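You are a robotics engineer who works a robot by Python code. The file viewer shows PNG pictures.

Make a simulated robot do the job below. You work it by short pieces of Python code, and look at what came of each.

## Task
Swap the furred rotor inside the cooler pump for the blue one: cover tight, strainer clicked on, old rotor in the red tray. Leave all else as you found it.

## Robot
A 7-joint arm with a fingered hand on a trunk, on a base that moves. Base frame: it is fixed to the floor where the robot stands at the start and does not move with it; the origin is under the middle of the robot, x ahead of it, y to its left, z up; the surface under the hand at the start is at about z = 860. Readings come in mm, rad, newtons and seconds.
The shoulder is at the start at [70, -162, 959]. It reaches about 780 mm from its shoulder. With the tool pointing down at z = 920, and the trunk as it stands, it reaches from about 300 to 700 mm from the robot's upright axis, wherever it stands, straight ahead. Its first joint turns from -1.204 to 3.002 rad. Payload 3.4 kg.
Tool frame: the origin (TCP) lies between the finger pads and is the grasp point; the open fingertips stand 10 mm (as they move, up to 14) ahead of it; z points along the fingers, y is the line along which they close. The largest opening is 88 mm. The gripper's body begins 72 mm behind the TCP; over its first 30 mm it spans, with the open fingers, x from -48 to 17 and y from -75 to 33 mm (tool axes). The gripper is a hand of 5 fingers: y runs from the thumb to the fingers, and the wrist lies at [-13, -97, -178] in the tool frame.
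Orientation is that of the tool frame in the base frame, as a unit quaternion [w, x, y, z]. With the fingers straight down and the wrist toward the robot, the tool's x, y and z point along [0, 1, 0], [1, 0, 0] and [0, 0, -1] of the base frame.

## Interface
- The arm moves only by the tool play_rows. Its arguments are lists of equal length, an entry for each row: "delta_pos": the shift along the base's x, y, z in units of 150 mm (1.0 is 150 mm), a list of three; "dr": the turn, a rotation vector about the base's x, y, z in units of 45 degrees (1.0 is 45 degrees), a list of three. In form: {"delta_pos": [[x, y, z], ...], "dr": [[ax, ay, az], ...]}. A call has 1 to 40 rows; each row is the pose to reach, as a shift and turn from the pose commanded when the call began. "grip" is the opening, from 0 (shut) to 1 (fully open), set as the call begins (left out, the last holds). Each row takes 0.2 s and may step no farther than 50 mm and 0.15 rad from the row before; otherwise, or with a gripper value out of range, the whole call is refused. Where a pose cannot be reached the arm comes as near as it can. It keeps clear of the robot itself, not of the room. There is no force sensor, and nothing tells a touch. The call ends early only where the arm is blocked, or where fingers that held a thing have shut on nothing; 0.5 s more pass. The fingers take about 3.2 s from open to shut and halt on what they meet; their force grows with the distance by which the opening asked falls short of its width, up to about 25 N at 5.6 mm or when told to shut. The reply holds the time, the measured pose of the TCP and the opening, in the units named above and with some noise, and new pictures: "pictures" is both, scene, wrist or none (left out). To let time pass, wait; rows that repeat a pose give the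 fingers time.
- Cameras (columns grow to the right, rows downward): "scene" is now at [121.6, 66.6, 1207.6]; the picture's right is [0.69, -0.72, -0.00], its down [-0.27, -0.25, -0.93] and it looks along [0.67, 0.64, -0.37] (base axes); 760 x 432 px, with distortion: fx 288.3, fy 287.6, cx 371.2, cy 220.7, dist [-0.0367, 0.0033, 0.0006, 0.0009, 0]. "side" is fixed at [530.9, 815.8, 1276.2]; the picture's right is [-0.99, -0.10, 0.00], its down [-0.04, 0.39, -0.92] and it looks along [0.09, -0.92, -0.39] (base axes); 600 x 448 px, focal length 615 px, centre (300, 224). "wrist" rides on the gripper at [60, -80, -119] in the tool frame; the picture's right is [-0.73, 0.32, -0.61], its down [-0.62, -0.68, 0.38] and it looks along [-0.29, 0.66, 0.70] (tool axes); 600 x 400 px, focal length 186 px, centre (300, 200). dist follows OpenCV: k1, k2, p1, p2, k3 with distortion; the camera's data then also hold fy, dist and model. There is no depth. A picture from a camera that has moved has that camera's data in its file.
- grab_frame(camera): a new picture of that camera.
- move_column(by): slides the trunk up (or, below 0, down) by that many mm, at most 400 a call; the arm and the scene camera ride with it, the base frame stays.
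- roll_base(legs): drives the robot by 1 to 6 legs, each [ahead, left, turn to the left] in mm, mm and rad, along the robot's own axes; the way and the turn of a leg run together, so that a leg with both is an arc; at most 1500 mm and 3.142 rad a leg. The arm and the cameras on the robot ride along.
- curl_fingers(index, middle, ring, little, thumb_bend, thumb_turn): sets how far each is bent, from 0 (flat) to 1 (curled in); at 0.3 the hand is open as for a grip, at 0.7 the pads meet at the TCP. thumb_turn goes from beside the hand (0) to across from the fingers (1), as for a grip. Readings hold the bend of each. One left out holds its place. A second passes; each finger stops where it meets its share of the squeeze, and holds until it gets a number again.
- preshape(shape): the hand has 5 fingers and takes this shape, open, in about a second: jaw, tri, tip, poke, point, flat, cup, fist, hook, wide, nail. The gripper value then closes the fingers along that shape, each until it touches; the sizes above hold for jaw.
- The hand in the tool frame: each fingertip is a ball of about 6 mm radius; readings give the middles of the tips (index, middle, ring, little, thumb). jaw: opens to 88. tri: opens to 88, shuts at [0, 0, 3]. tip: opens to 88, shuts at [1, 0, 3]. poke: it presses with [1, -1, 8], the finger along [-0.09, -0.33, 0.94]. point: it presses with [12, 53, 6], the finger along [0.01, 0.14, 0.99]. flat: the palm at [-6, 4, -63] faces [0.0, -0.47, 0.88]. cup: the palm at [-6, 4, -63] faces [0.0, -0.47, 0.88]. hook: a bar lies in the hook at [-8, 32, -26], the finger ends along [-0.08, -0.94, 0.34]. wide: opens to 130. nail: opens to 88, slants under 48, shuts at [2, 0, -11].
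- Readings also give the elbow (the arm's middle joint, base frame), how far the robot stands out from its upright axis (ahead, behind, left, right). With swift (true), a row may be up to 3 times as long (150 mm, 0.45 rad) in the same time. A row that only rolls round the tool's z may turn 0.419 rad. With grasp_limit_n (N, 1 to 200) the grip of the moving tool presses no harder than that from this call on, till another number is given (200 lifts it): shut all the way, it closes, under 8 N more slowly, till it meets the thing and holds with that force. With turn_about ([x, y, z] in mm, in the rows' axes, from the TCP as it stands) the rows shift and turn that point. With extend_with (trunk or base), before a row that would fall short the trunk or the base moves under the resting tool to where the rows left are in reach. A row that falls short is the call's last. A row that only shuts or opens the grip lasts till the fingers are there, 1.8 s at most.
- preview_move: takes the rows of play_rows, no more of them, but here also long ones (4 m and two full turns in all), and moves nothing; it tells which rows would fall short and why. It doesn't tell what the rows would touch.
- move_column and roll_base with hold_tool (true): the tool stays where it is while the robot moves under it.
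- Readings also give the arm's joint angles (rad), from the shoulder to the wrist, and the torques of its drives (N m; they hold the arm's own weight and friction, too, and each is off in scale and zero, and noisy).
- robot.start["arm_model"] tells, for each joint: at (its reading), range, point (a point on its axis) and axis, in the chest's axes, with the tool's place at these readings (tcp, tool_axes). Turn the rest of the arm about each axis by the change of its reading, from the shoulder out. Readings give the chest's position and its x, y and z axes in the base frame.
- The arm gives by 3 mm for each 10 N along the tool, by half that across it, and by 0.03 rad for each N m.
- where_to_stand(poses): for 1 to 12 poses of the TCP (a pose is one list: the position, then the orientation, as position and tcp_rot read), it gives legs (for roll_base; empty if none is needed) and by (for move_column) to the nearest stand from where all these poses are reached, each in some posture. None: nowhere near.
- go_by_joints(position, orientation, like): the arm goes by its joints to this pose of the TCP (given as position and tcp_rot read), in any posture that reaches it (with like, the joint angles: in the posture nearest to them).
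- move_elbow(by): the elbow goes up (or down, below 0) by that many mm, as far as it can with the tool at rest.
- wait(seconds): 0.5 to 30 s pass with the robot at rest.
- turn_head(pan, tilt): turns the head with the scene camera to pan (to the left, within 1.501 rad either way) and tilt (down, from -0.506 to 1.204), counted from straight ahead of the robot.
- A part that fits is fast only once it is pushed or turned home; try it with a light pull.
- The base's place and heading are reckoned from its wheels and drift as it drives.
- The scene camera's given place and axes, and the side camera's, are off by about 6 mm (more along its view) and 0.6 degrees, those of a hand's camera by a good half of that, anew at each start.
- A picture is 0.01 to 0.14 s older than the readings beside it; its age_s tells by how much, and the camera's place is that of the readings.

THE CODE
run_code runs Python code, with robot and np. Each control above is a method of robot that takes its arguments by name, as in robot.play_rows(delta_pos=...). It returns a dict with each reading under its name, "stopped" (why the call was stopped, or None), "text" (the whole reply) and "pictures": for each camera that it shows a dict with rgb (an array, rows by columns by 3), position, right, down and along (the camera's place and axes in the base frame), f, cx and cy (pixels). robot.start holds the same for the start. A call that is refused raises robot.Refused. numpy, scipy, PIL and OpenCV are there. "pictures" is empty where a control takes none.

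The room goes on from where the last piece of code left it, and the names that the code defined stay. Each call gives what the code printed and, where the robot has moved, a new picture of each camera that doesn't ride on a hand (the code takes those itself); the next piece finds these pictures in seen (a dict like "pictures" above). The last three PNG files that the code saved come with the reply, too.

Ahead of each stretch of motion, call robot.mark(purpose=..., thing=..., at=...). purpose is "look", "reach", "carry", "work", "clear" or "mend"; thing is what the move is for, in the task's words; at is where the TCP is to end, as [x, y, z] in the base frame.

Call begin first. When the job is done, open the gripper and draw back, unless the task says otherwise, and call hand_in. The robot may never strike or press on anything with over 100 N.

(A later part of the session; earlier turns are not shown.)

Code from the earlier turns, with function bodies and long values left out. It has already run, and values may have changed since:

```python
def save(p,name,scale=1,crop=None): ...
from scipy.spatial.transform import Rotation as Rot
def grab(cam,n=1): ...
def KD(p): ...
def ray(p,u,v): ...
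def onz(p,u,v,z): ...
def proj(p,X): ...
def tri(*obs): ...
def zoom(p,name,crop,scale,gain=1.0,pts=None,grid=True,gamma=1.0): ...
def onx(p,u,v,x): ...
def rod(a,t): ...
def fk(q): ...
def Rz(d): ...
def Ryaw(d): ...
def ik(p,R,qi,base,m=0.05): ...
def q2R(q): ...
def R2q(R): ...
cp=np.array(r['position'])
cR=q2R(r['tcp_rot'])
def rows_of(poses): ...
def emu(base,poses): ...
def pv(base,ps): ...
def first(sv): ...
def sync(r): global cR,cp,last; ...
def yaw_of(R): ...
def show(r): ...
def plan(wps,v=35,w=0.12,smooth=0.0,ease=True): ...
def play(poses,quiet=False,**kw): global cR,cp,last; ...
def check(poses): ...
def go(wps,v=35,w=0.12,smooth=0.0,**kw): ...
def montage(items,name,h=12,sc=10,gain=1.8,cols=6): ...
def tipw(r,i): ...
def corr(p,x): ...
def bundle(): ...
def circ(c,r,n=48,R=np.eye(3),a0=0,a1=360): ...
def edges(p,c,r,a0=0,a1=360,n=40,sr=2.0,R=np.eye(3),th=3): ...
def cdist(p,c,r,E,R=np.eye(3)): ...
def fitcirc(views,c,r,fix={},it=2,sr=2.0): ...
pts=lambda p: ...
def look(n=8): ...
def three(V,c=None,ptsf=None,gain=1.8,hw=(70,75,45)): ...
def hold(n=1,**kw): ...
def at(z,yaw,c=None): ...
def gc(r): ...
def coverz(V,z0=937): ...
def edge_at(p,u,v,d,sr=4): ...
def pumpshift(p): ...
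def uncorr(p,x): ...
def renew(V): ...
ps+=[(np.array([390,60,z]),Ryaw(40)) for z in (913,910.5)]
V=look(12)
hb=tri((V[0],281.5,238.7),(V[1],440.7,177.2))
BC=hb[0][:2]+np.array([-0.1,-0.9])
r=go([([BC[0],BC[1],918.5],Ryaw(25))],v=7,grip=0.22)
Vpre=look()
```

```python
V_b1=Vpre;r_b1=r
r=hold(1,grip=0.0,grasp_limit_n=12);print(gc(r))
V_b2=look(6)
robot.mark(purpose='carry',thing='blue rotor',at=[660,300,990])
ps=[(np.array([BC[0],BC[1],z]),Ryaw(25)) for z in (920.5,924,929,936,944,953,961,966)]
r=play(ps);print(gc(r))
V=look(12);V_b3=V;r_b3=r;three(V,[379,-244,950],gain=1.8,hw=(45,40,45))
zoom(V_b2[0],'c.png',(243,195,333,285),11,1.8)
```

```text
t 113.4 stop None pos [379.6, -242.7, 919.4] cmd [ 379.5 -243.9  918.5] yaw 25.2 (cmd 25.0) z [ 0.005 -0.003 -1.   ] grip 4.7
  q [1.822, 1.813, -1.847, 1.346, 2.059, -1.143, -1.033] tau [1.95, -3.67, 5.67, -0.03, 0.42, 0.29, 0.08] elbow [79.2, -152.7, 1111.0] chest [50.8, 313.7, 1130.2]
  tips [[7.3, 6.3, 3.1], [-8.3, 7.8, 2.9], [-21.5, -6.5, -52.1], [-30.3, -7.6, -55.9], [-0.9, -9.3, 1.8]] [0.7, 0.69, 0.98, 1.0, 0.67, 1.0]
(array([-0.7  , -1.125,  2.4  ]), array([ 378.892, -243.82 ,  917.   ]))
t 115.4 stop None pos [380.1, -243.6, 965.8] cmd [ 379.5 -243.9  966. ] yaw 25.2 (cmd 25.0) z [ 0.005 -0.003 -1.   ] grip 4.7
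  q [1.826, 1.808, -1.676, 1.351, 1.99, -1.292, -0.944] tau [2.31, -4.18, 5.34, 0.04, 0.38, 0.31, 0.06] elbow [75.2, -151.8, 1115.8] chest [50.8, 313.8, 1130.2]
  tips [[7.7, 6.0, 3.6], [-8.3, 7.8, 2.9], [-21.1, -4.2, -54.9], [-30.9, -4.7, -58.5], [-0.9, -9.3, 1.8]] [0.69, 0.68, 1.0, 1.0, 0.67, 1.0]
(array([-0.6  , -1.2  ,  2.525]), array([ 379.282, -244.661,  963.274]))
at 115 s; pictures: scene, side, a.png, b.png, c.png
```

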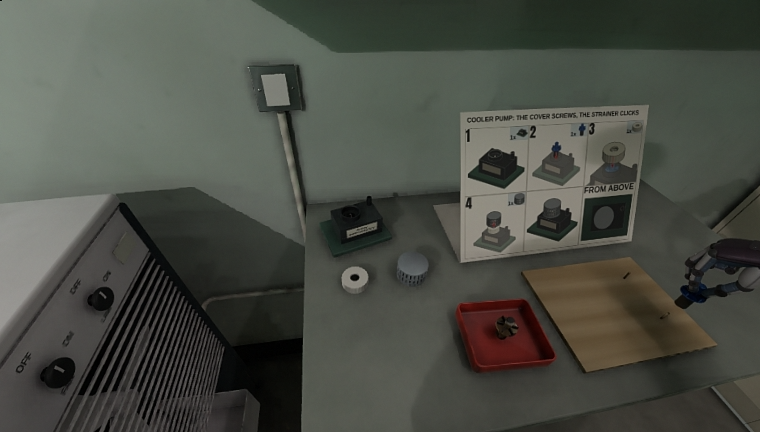

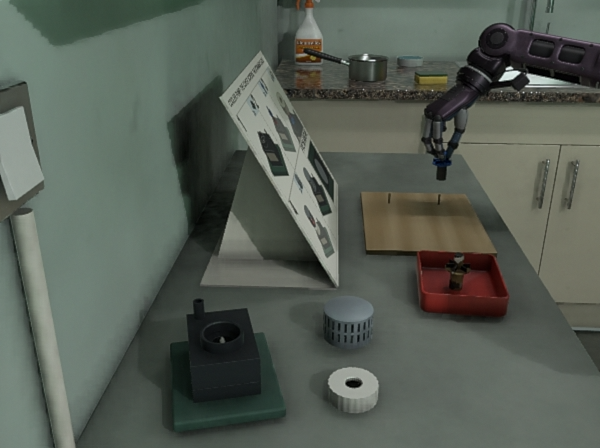

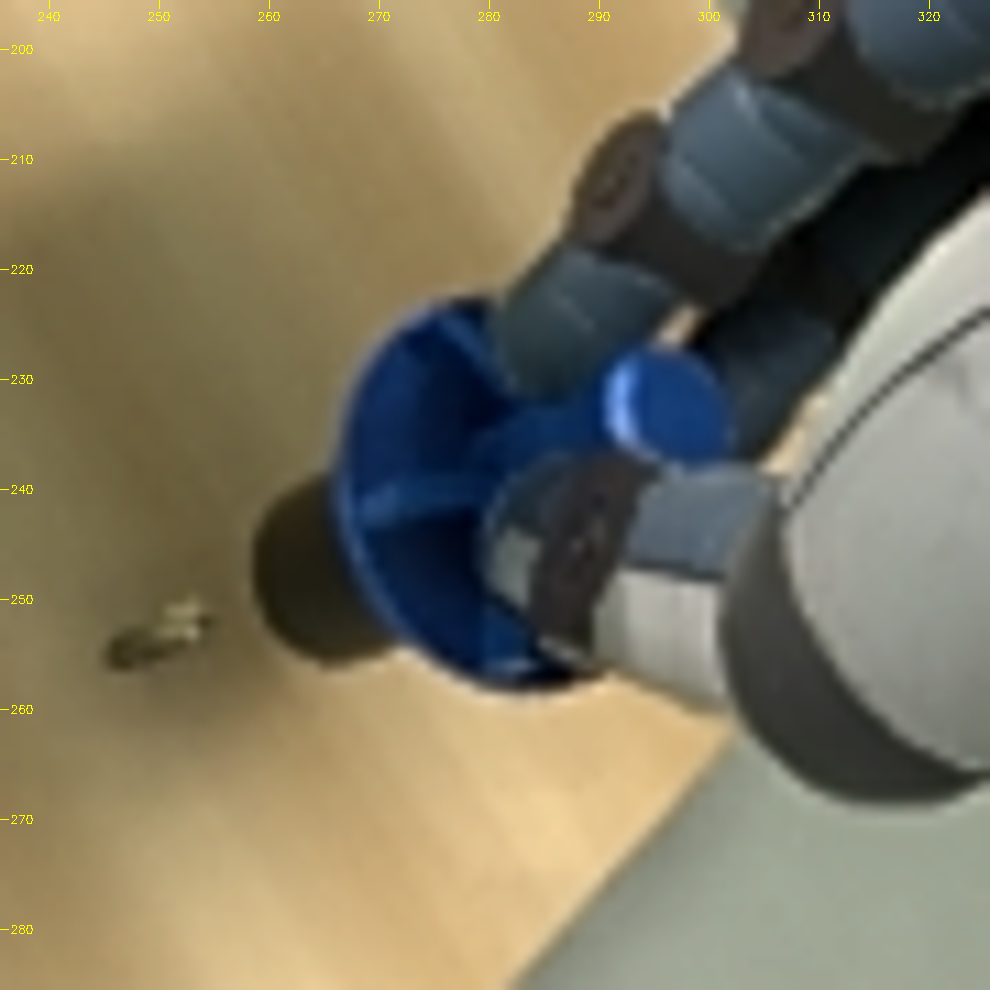

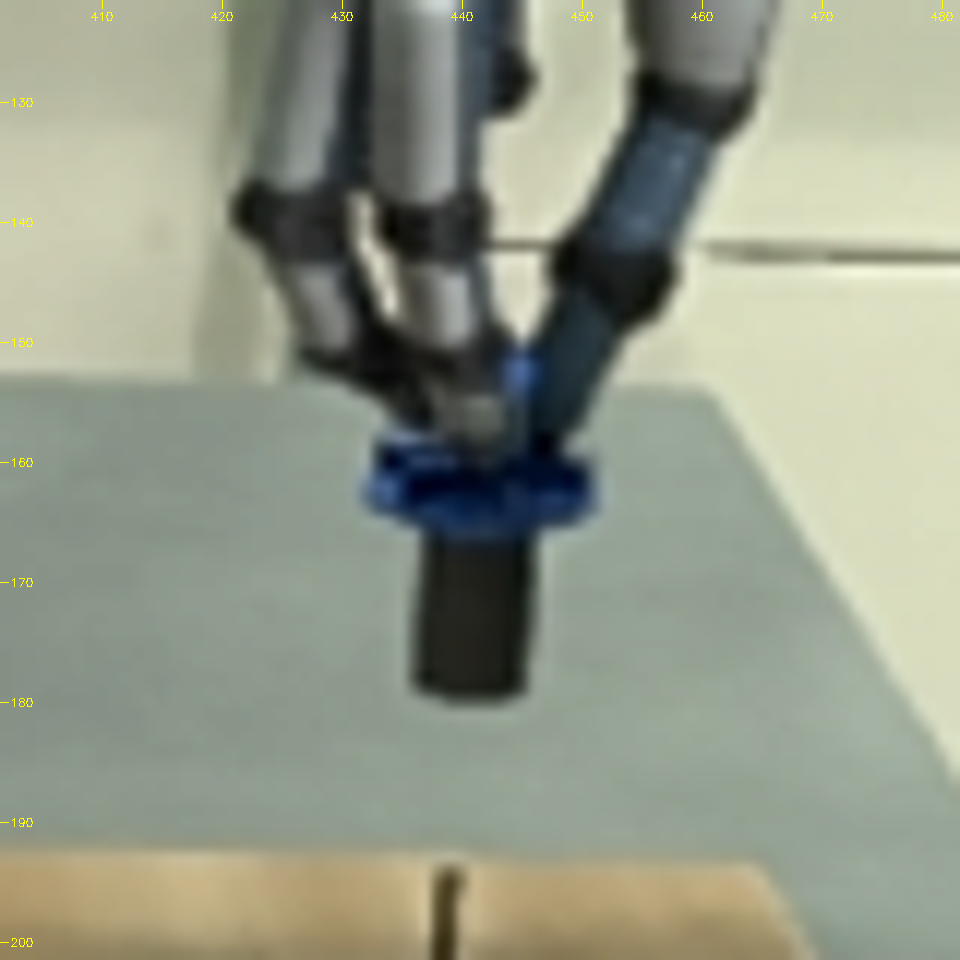

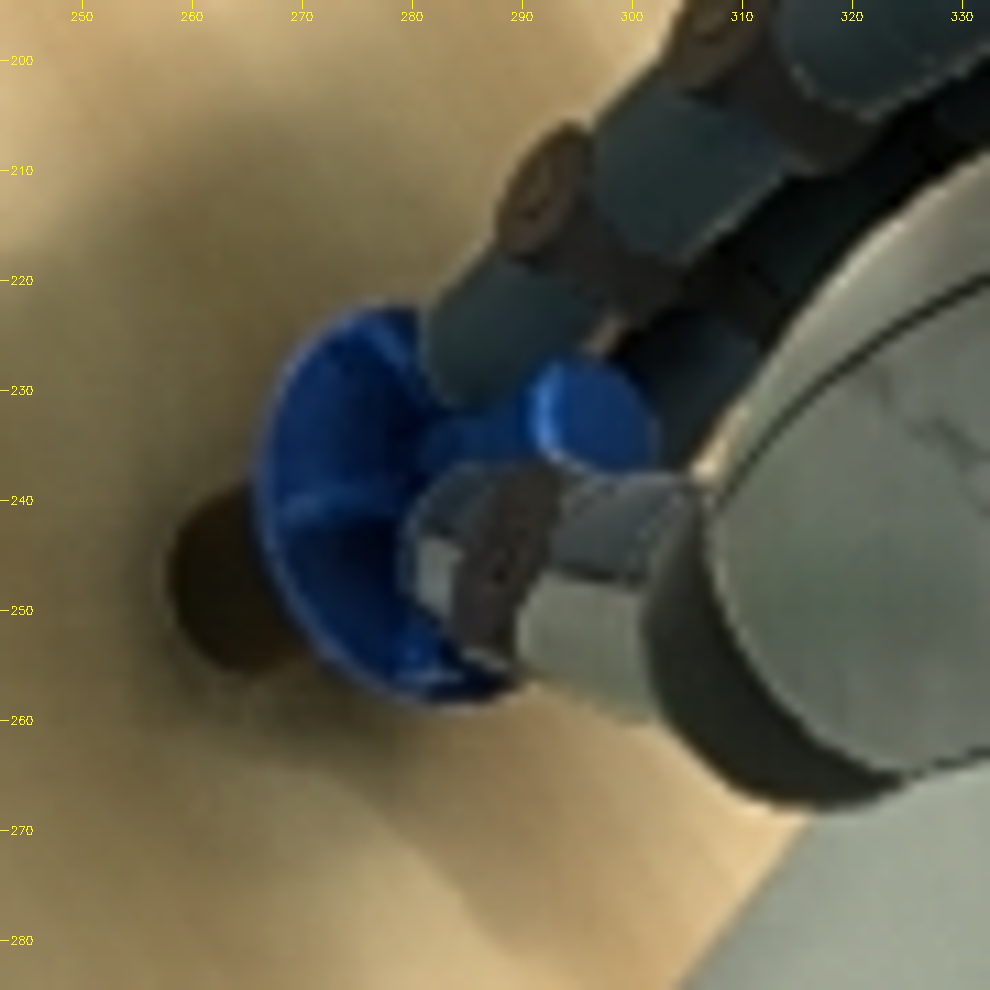

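```python
robot.mark(purpose='carry',thing='blue rotor',at=[660,300,938])
r=go([([420,-60,1000],Ryaw(32)),([470,130,1000],Ryaw(30)),([640,288,1000],Ryaw(25)),at(988,25)],v=30,smooth=.7)
print(gc(r))
V=look(16);V_b4=V;r_b4=r;three(V,[660,301,955],gain=2.2,hw=(45,50,30))
```

```text
t 121.1 stop None pos [659.1, 301.1, 988.5] cmd [660.  300.3 988. ] yaw 25.3 (cmd 25.0) z [ 0.001 -0.006 -1.   ] grip 4.7
  q [1.677, 0.447, -1.606, 1.445, 1.286, -1.058, 0.648] tau [15.09, 0.33, 5.54, -0.31, -0.31, 0.36, 0.1] elbow [411.8, 47.0, 1156.5] chest [53.4, 315.2, 1127.9]
  tips [[7.3, 6.0, 2.8], [-8.3, 7.8, 2.9], [-21.0, -3.4, -55.2], [-31.2, -4.3, -58.5], [-0.8, -8.9, 1.3]] [0.69, 0.68, 1.0, 1.0, 0.67, 1.0]
(array([-0.65 , -1.   ,  2.075]), array([658.477, 300.073, 986.43 ]))
at 121 s; pictures: scene, side, a.png, b.png, c.png
```

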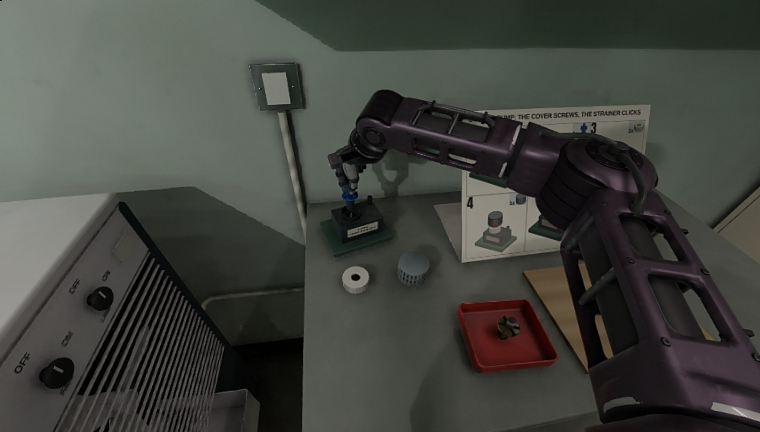

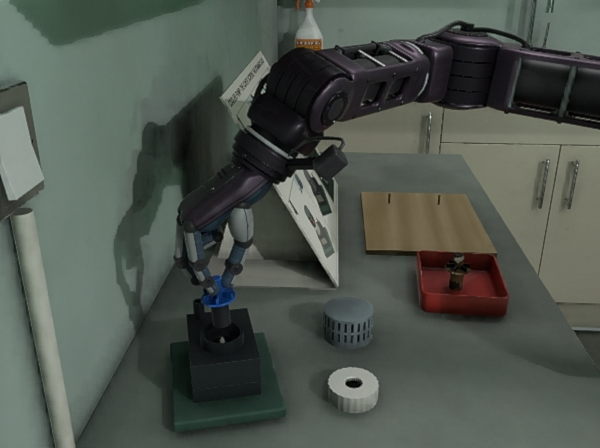

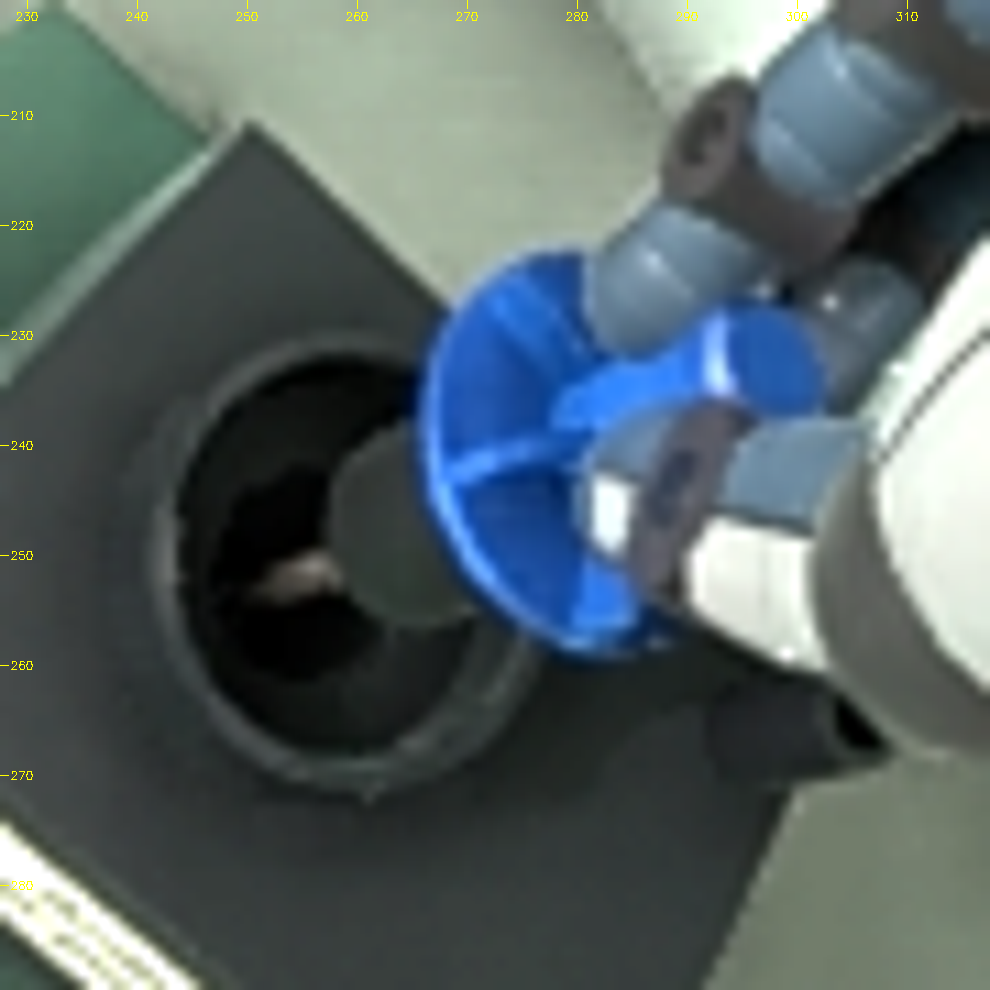

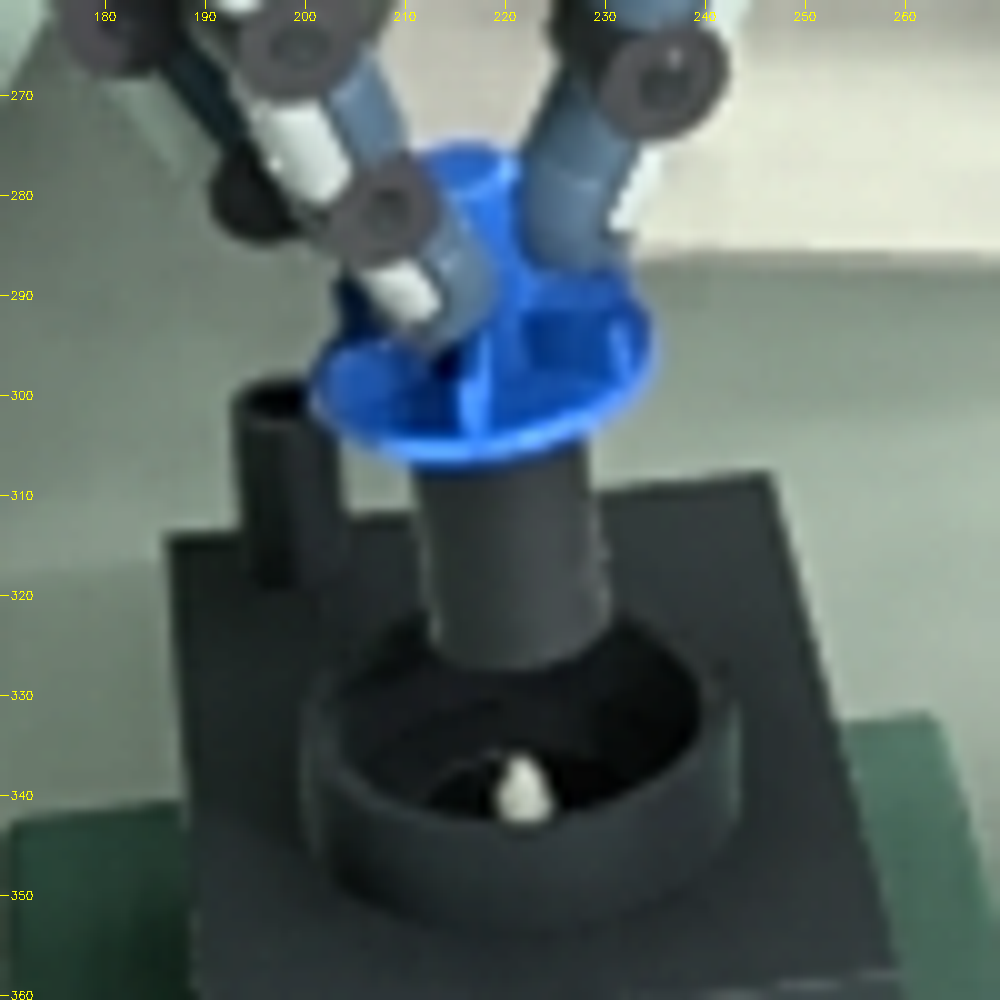

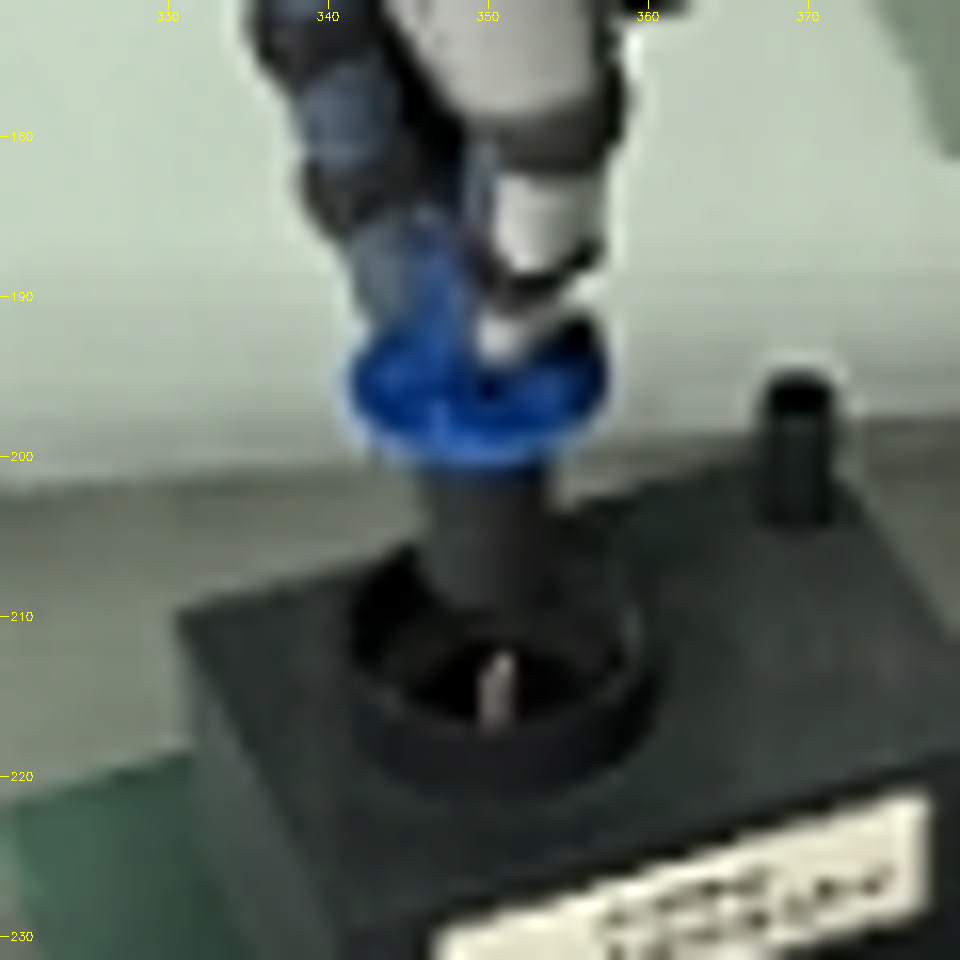

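```python
def rotor_meas(V,zb):
    nk=fitcirc([(V[0],40,290),(V[1],-20,200)],[659.5,301.3,931],18.85,fix={3:18.85})
    ft=fitcirc([(V[0],80,260),(V[1],20,160)],[659.5,301.3,zb],9.0,sr=2.5,it=3)
    return nk,ft
nk,ft=rotor_meas(V,941)
tp=tri((V[0],297.3,233.2),(V[1],215.8,277.3));print('top',tp)
print('foot by hand',tri((V[0],265.9,247.5),(V[1],221.6,322.7)),tri((V[0],265.9,247.5),(V[1],221.6,322.7),(V[2],350.3,207)))
ax=tp[0]-ft[:3];print(ax,np.degrees(ax[:2]/ax[2]))
dk=fitcirc([(V[0],60,250),(V[1],0,180)],ft[:3]+ax*0.55,16,sr=2.5,it=3)
pts=np.r_[circ(nk[:3],nk[3]),circ(ft[:3],ft[3],24),[[nk[0],nk[1],925.5]],[[nk[0],nk[1],920]]]
three(V,[660,301,945],pts,gain=2.6,hw=(35,40,24))
```

```text
fit [658.97 301.9  931.27  18.85] [(38, 0.27), (39, 0.19)]
fit [659.03 301.45 942.06   9.4 ] [(40, 0.1), (40, 0.1)]
top (array([661.936, 301.627, 993.621]), [0.1, 0.1])
foot by hand (array([659.134, 301.115, 941.871]), [0.4, 0.4]) (array([659.141, 301.128, 941.936]), [0.4, 0.4, 0.1])
[ 2.905  0.176 51.557] [3.228 0.196]
fit [661.59 301.23 970.65  17.23] [(40, 0.11), (36, 0.29)]
at 121 s; pictures: a.png, b.png, c.png
```

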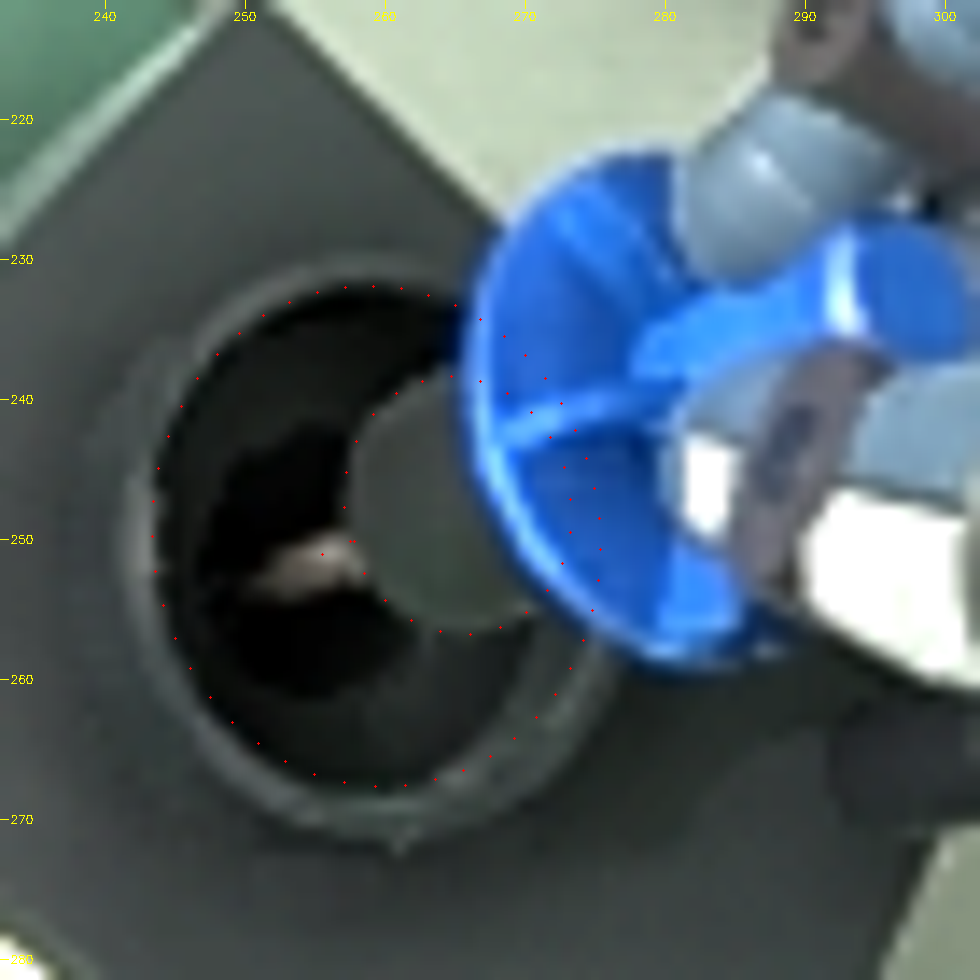

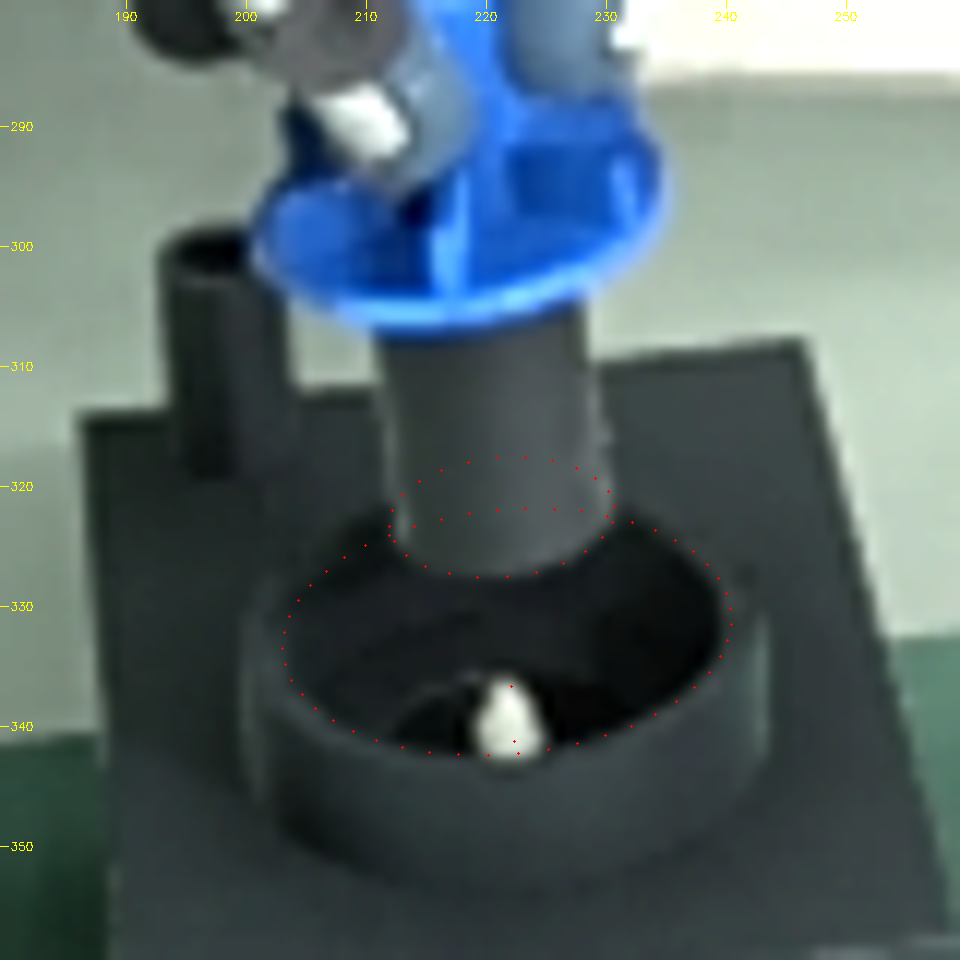

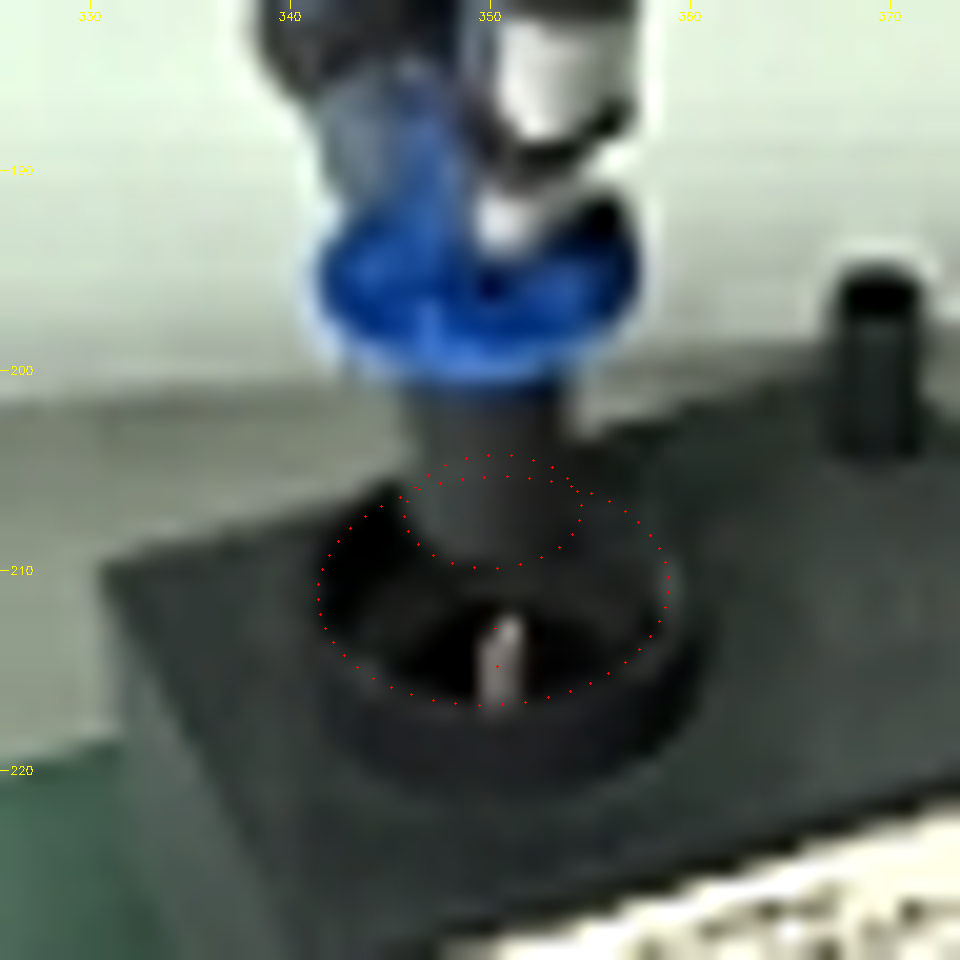

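```python
foot=np.array([659.05,301.35,942.0]);off=foot-cp
a=ax/np.linalg.norm(ax);rv=np.cross(a,[0,0,1.]);dR=Rot.from_rotvec(rv).as_matrix()
RI=dR@cR;offI=dR@off
SH=np.array([659.3,301.6])
def ins(zf,d=(0,0)): return (np.array([SH[0]+d[0],SH[1]+d[1],zf])-offI,RI)
r=play([(np.array(p),R) for p,R in plan([ins(929)],v=4,w=0.03)]);print(gc(r))
V=look(16);V_b5=V
nk,ft=rotor_meas(V,929)
tp=tri((V[0],297.3,233.2),(V[1],219,289));print('top',tp)
pts=np.r_[circ(nk[:3],nk[3]),circ(ft[:3],ft[3],24),[[SH[0],SH[1],z] for z in np.arange(900,990,5)]]
three(V,[660,301,948],pts,gain=2.6,hw=(35,40,24))
```

```text
t 122.6 stop None pos [657.7, 301.1, 974.4] cmd [657.7 300.4 975. ] yaw 25.4 (cmd 25.0) z [ 0.057 -0.    -0.998] grip 4.7
  q [1.649, 0.475, -1.621, 1.518, 1.178, -1.016, 0.728] tau [13.92, 0.24, 5.59, -0.32, -0.34, 0.51, 0.06] elbow [406.9, 38.6, 1148.6] chest [53.4, 315.2, 1127.9]
  tips [[7.3, 6.0, 2.8], [-8.3, 7.8, 2.9], [-21.0, -3.4, -55.2], [-31.2, -4.3, -58.5], [-0.8, -8.9, 1.3]] [0.69, 0.68, 1.0, 1.0, 0.67, 1.0]
(array([-0.65 , -1.   ,  2.075]), array([657.192, 300.084, 972.293]))
fit [658.89 302.69 931.76  18.85] [(22, 0.29), (38, 0.19)]
fit [658.27 302.2  929.94   9.61] [(38, 0.2), (40, 0.21)]
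top (array([659.005, 302.039, 980.591]), [0.4, 0.4])
at 123 s; pictures: scene, side, a.png, b.png, c.png
```

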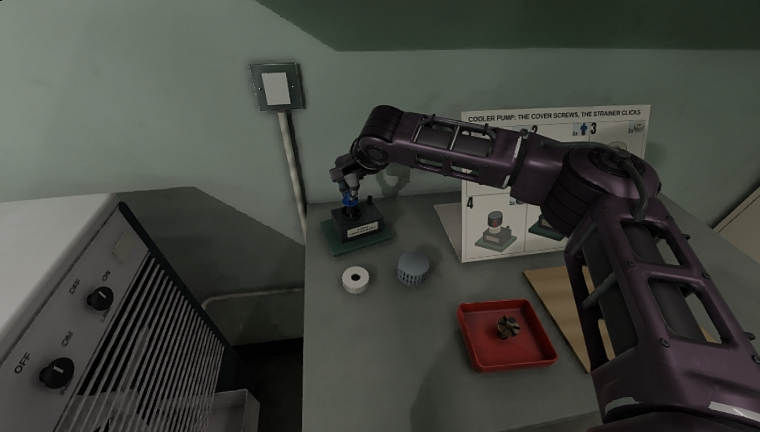

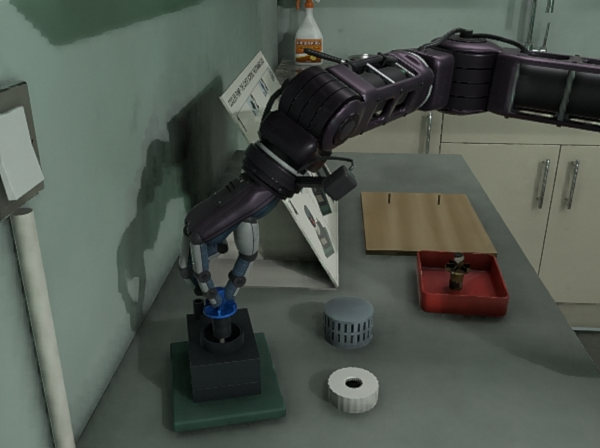

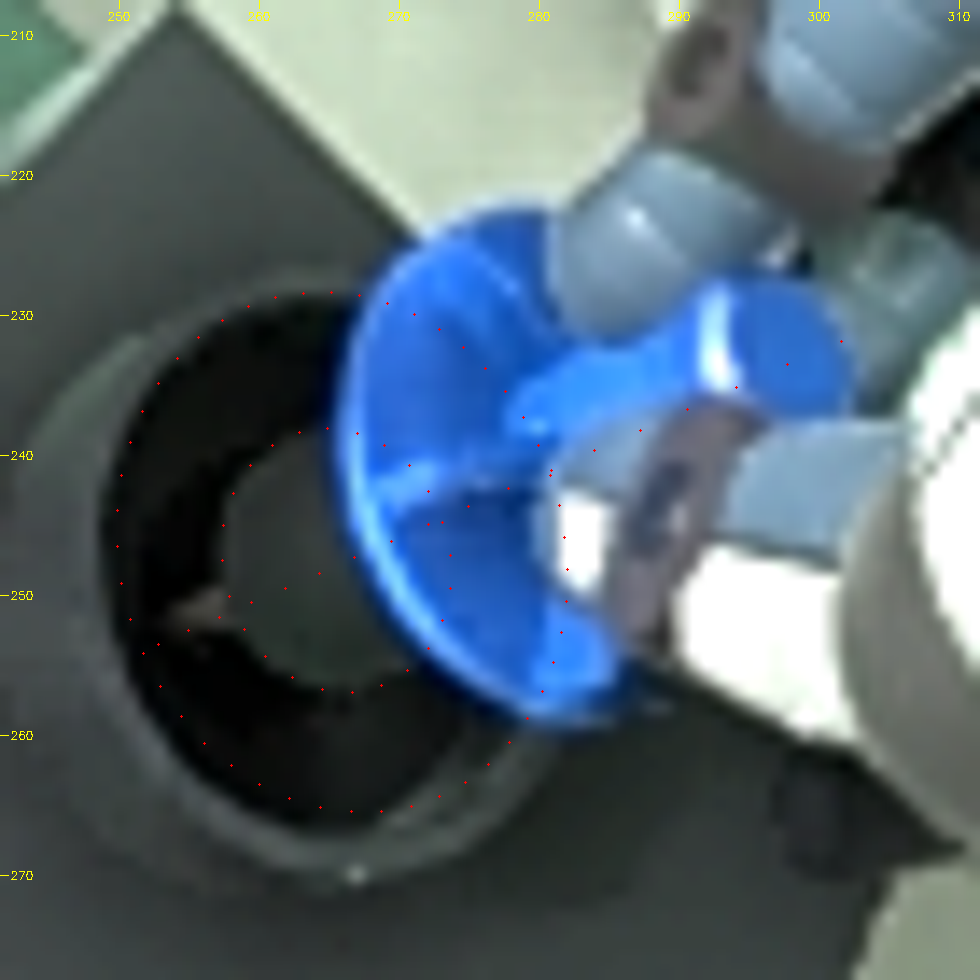

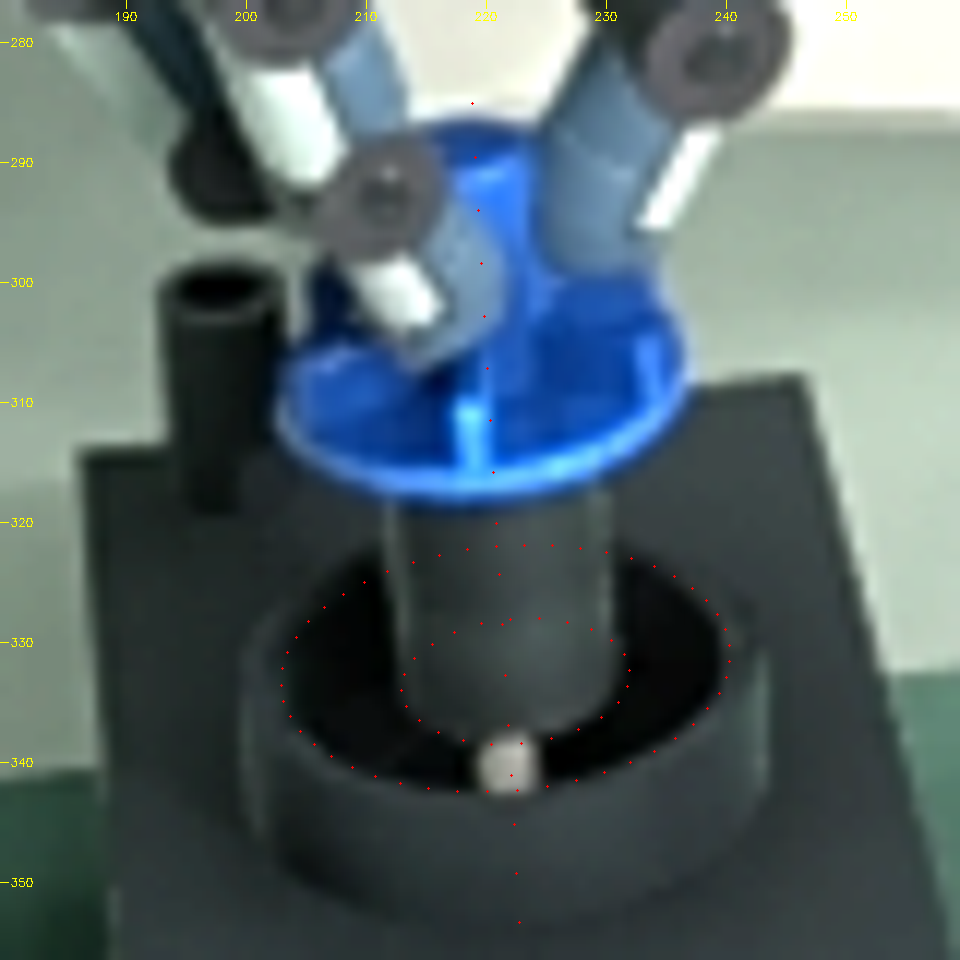

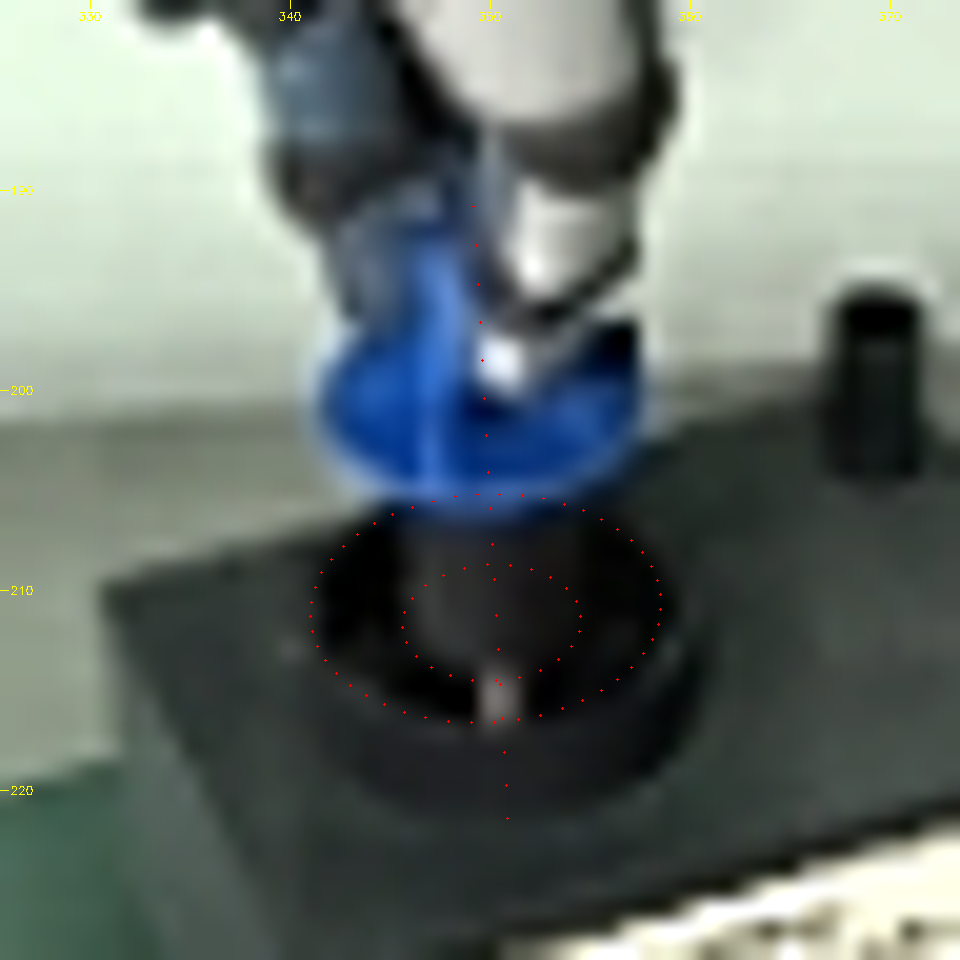

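```python
r=play([ins(z,(0.25,0)) for z in (927.5,925.5,923.5,921.5,919.5,917.5,915.5,914)]);print(gc(r))
V=look(8)
three(V,[660,301,940],gain=2.6,hw=(35,40,24))
```

```text
t 124.5 stop None pos [658.0, 302.3, 959.3] cmd [657.9 300.4 960. ] yaw 25.4 (cmd 25.0) z [ 0.06  -0.002 -0.998] grip 4.8
  q [1.621, 0.475, -1.63, 1.524, 1.145, -0.998, 0.744] tau [13.8, 0.09, 5.33, 0.07, -0.25, 0.42, 0.09] elbow [411.1, 37.0, 1141.6] chest [53.5, 315.1, 1127.9]
  tips [[7.3, 6.0, 2.8], [-8.3, 7.8, 2.9], [-21.0, -3.4, -55.2], [-31.2, -4.3, -58.5], [-0.8, -8.9, 1.3]] [0.69, 0.68, 1.0, 1.0, 0.67, 1.0]
(array([-0.65 , -1.   ,  2.075]), array([657.499, 301.28 , 957.194]))
at 125 s; pictures: scene, side, a.png, b.png, c.png
```

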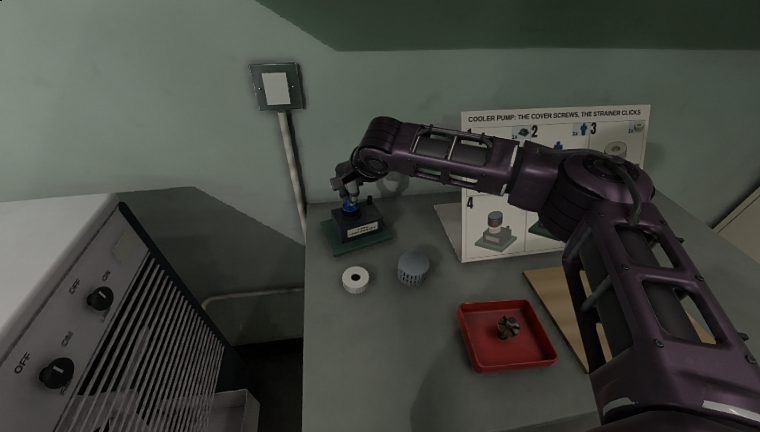

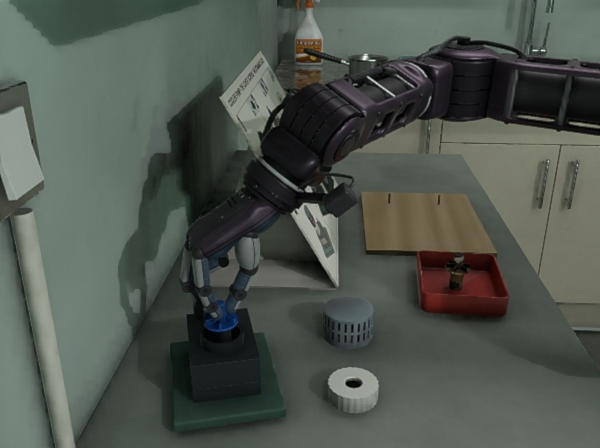

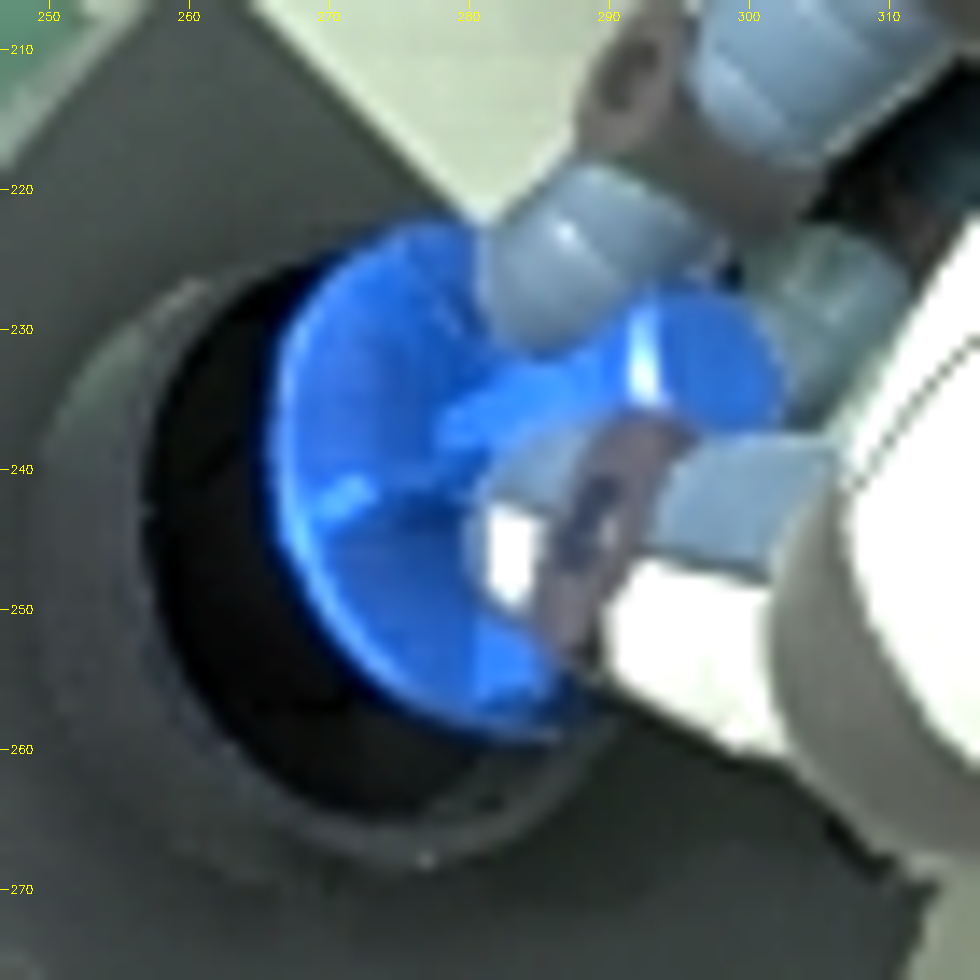

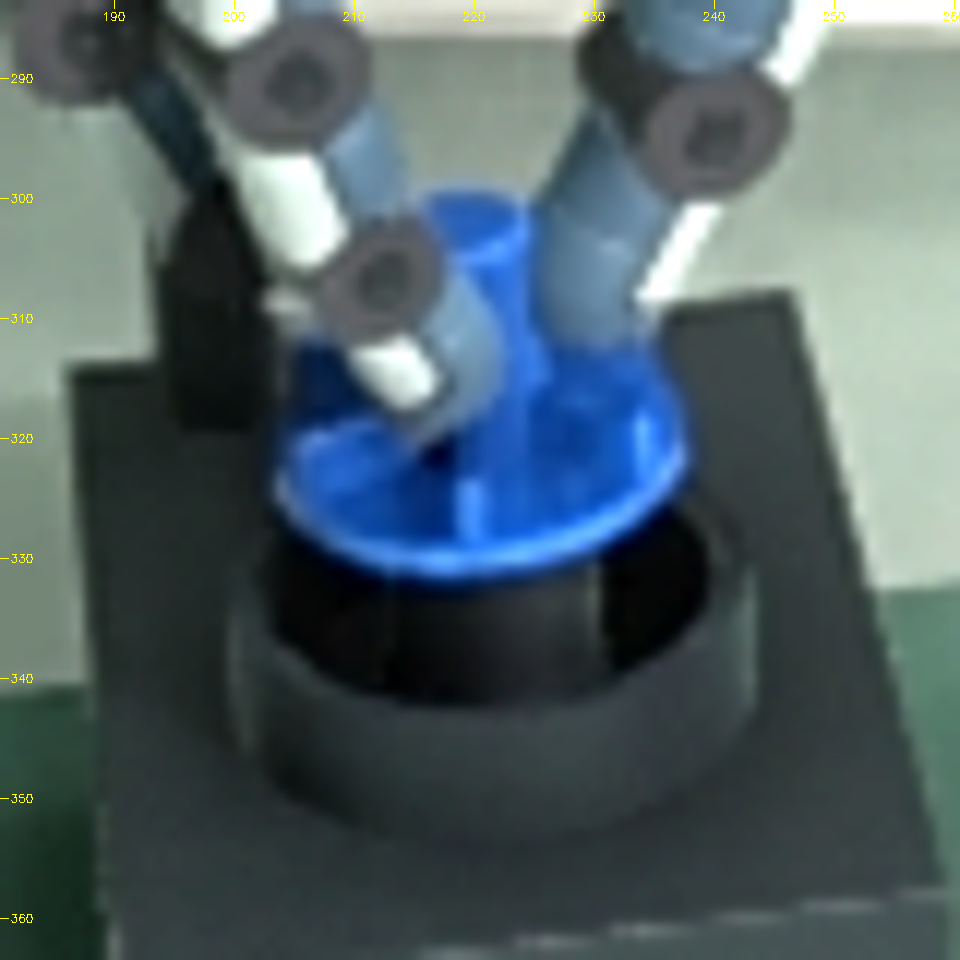

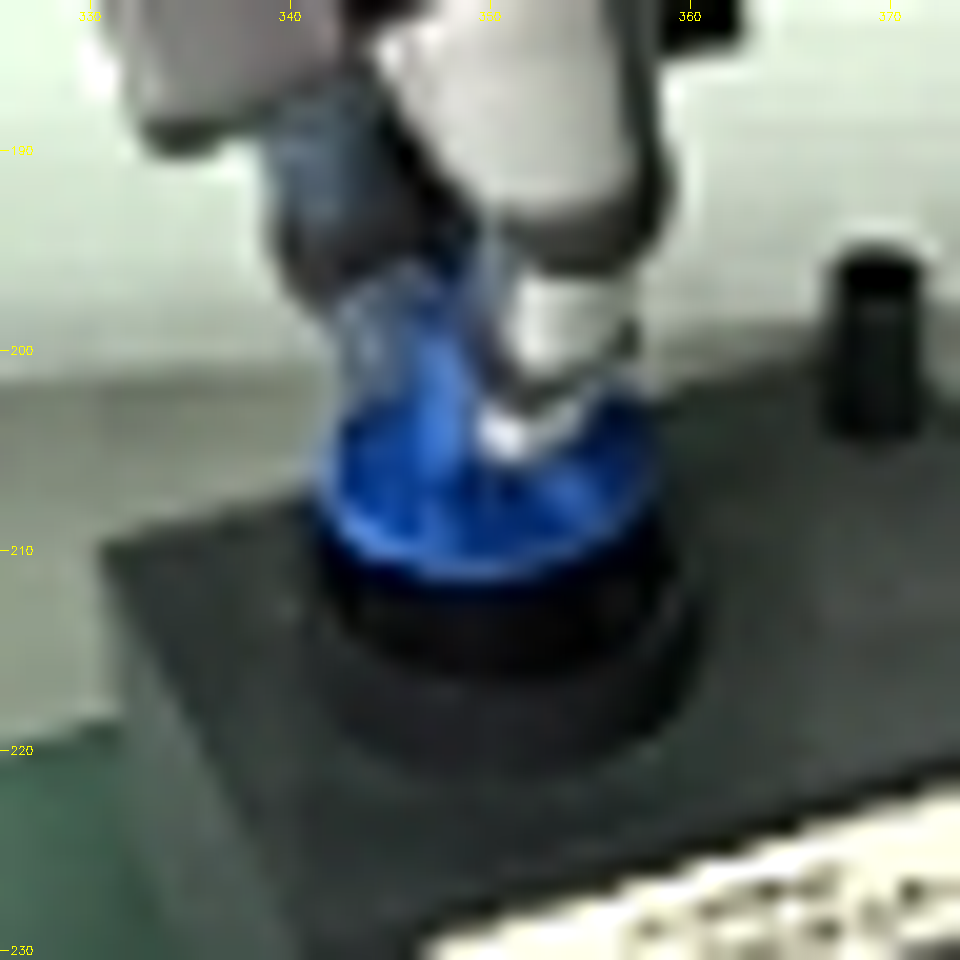

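```python
robot.mark(purpose='work',thing='blue rotor',at=[658,300,935])
r=play([ins(z,(0.1,-0.2)) for z in (912,909,906,903,900,897,894,891.5,890,889)]);print(gc(r))
V=look(10)
three(V,[660,301,935],gain=2.4,hw=(35,40,24));pumpshift(V[1])
```

```text
t 127.0 stop None pos [657.4, 301.2, 936.7] cmd [657.8 300.2 935. ] yaw 25.3 (cmd 25.0) z [ 0.058 -0.001 -0.998] grip 5.1
  q [1.581, 0.475, -1.656, 1.522, 1.096, -0.955, 0.77] tau [12.63, -0.47, 4.48, 0.01, -0.01, 0.14, 0.07] elbow [405.7, 37.3, 1128.4] chest [52.2, 316.7, 1129.7]
  tips [[8.4, 5.6, 2.8], [-8.3, 7.8, 2.9], [-21.0, -3.4, -55.2], [-31.2, -4.3, -58.5], [-0.8, -8.9, 1.3]] [0.7, 0.69, 1.0, 1.0, 0.67, 1.0]
(array([-0.375, -1.1  ,  2.075]), array([656.688, 300.388, 934.581]))
pump edges [0.0, 0.9, 0.15, 0.1, 0.1, 0.05]
at 127 s; pictures: scene, side, a.png, b.png, c.png
```

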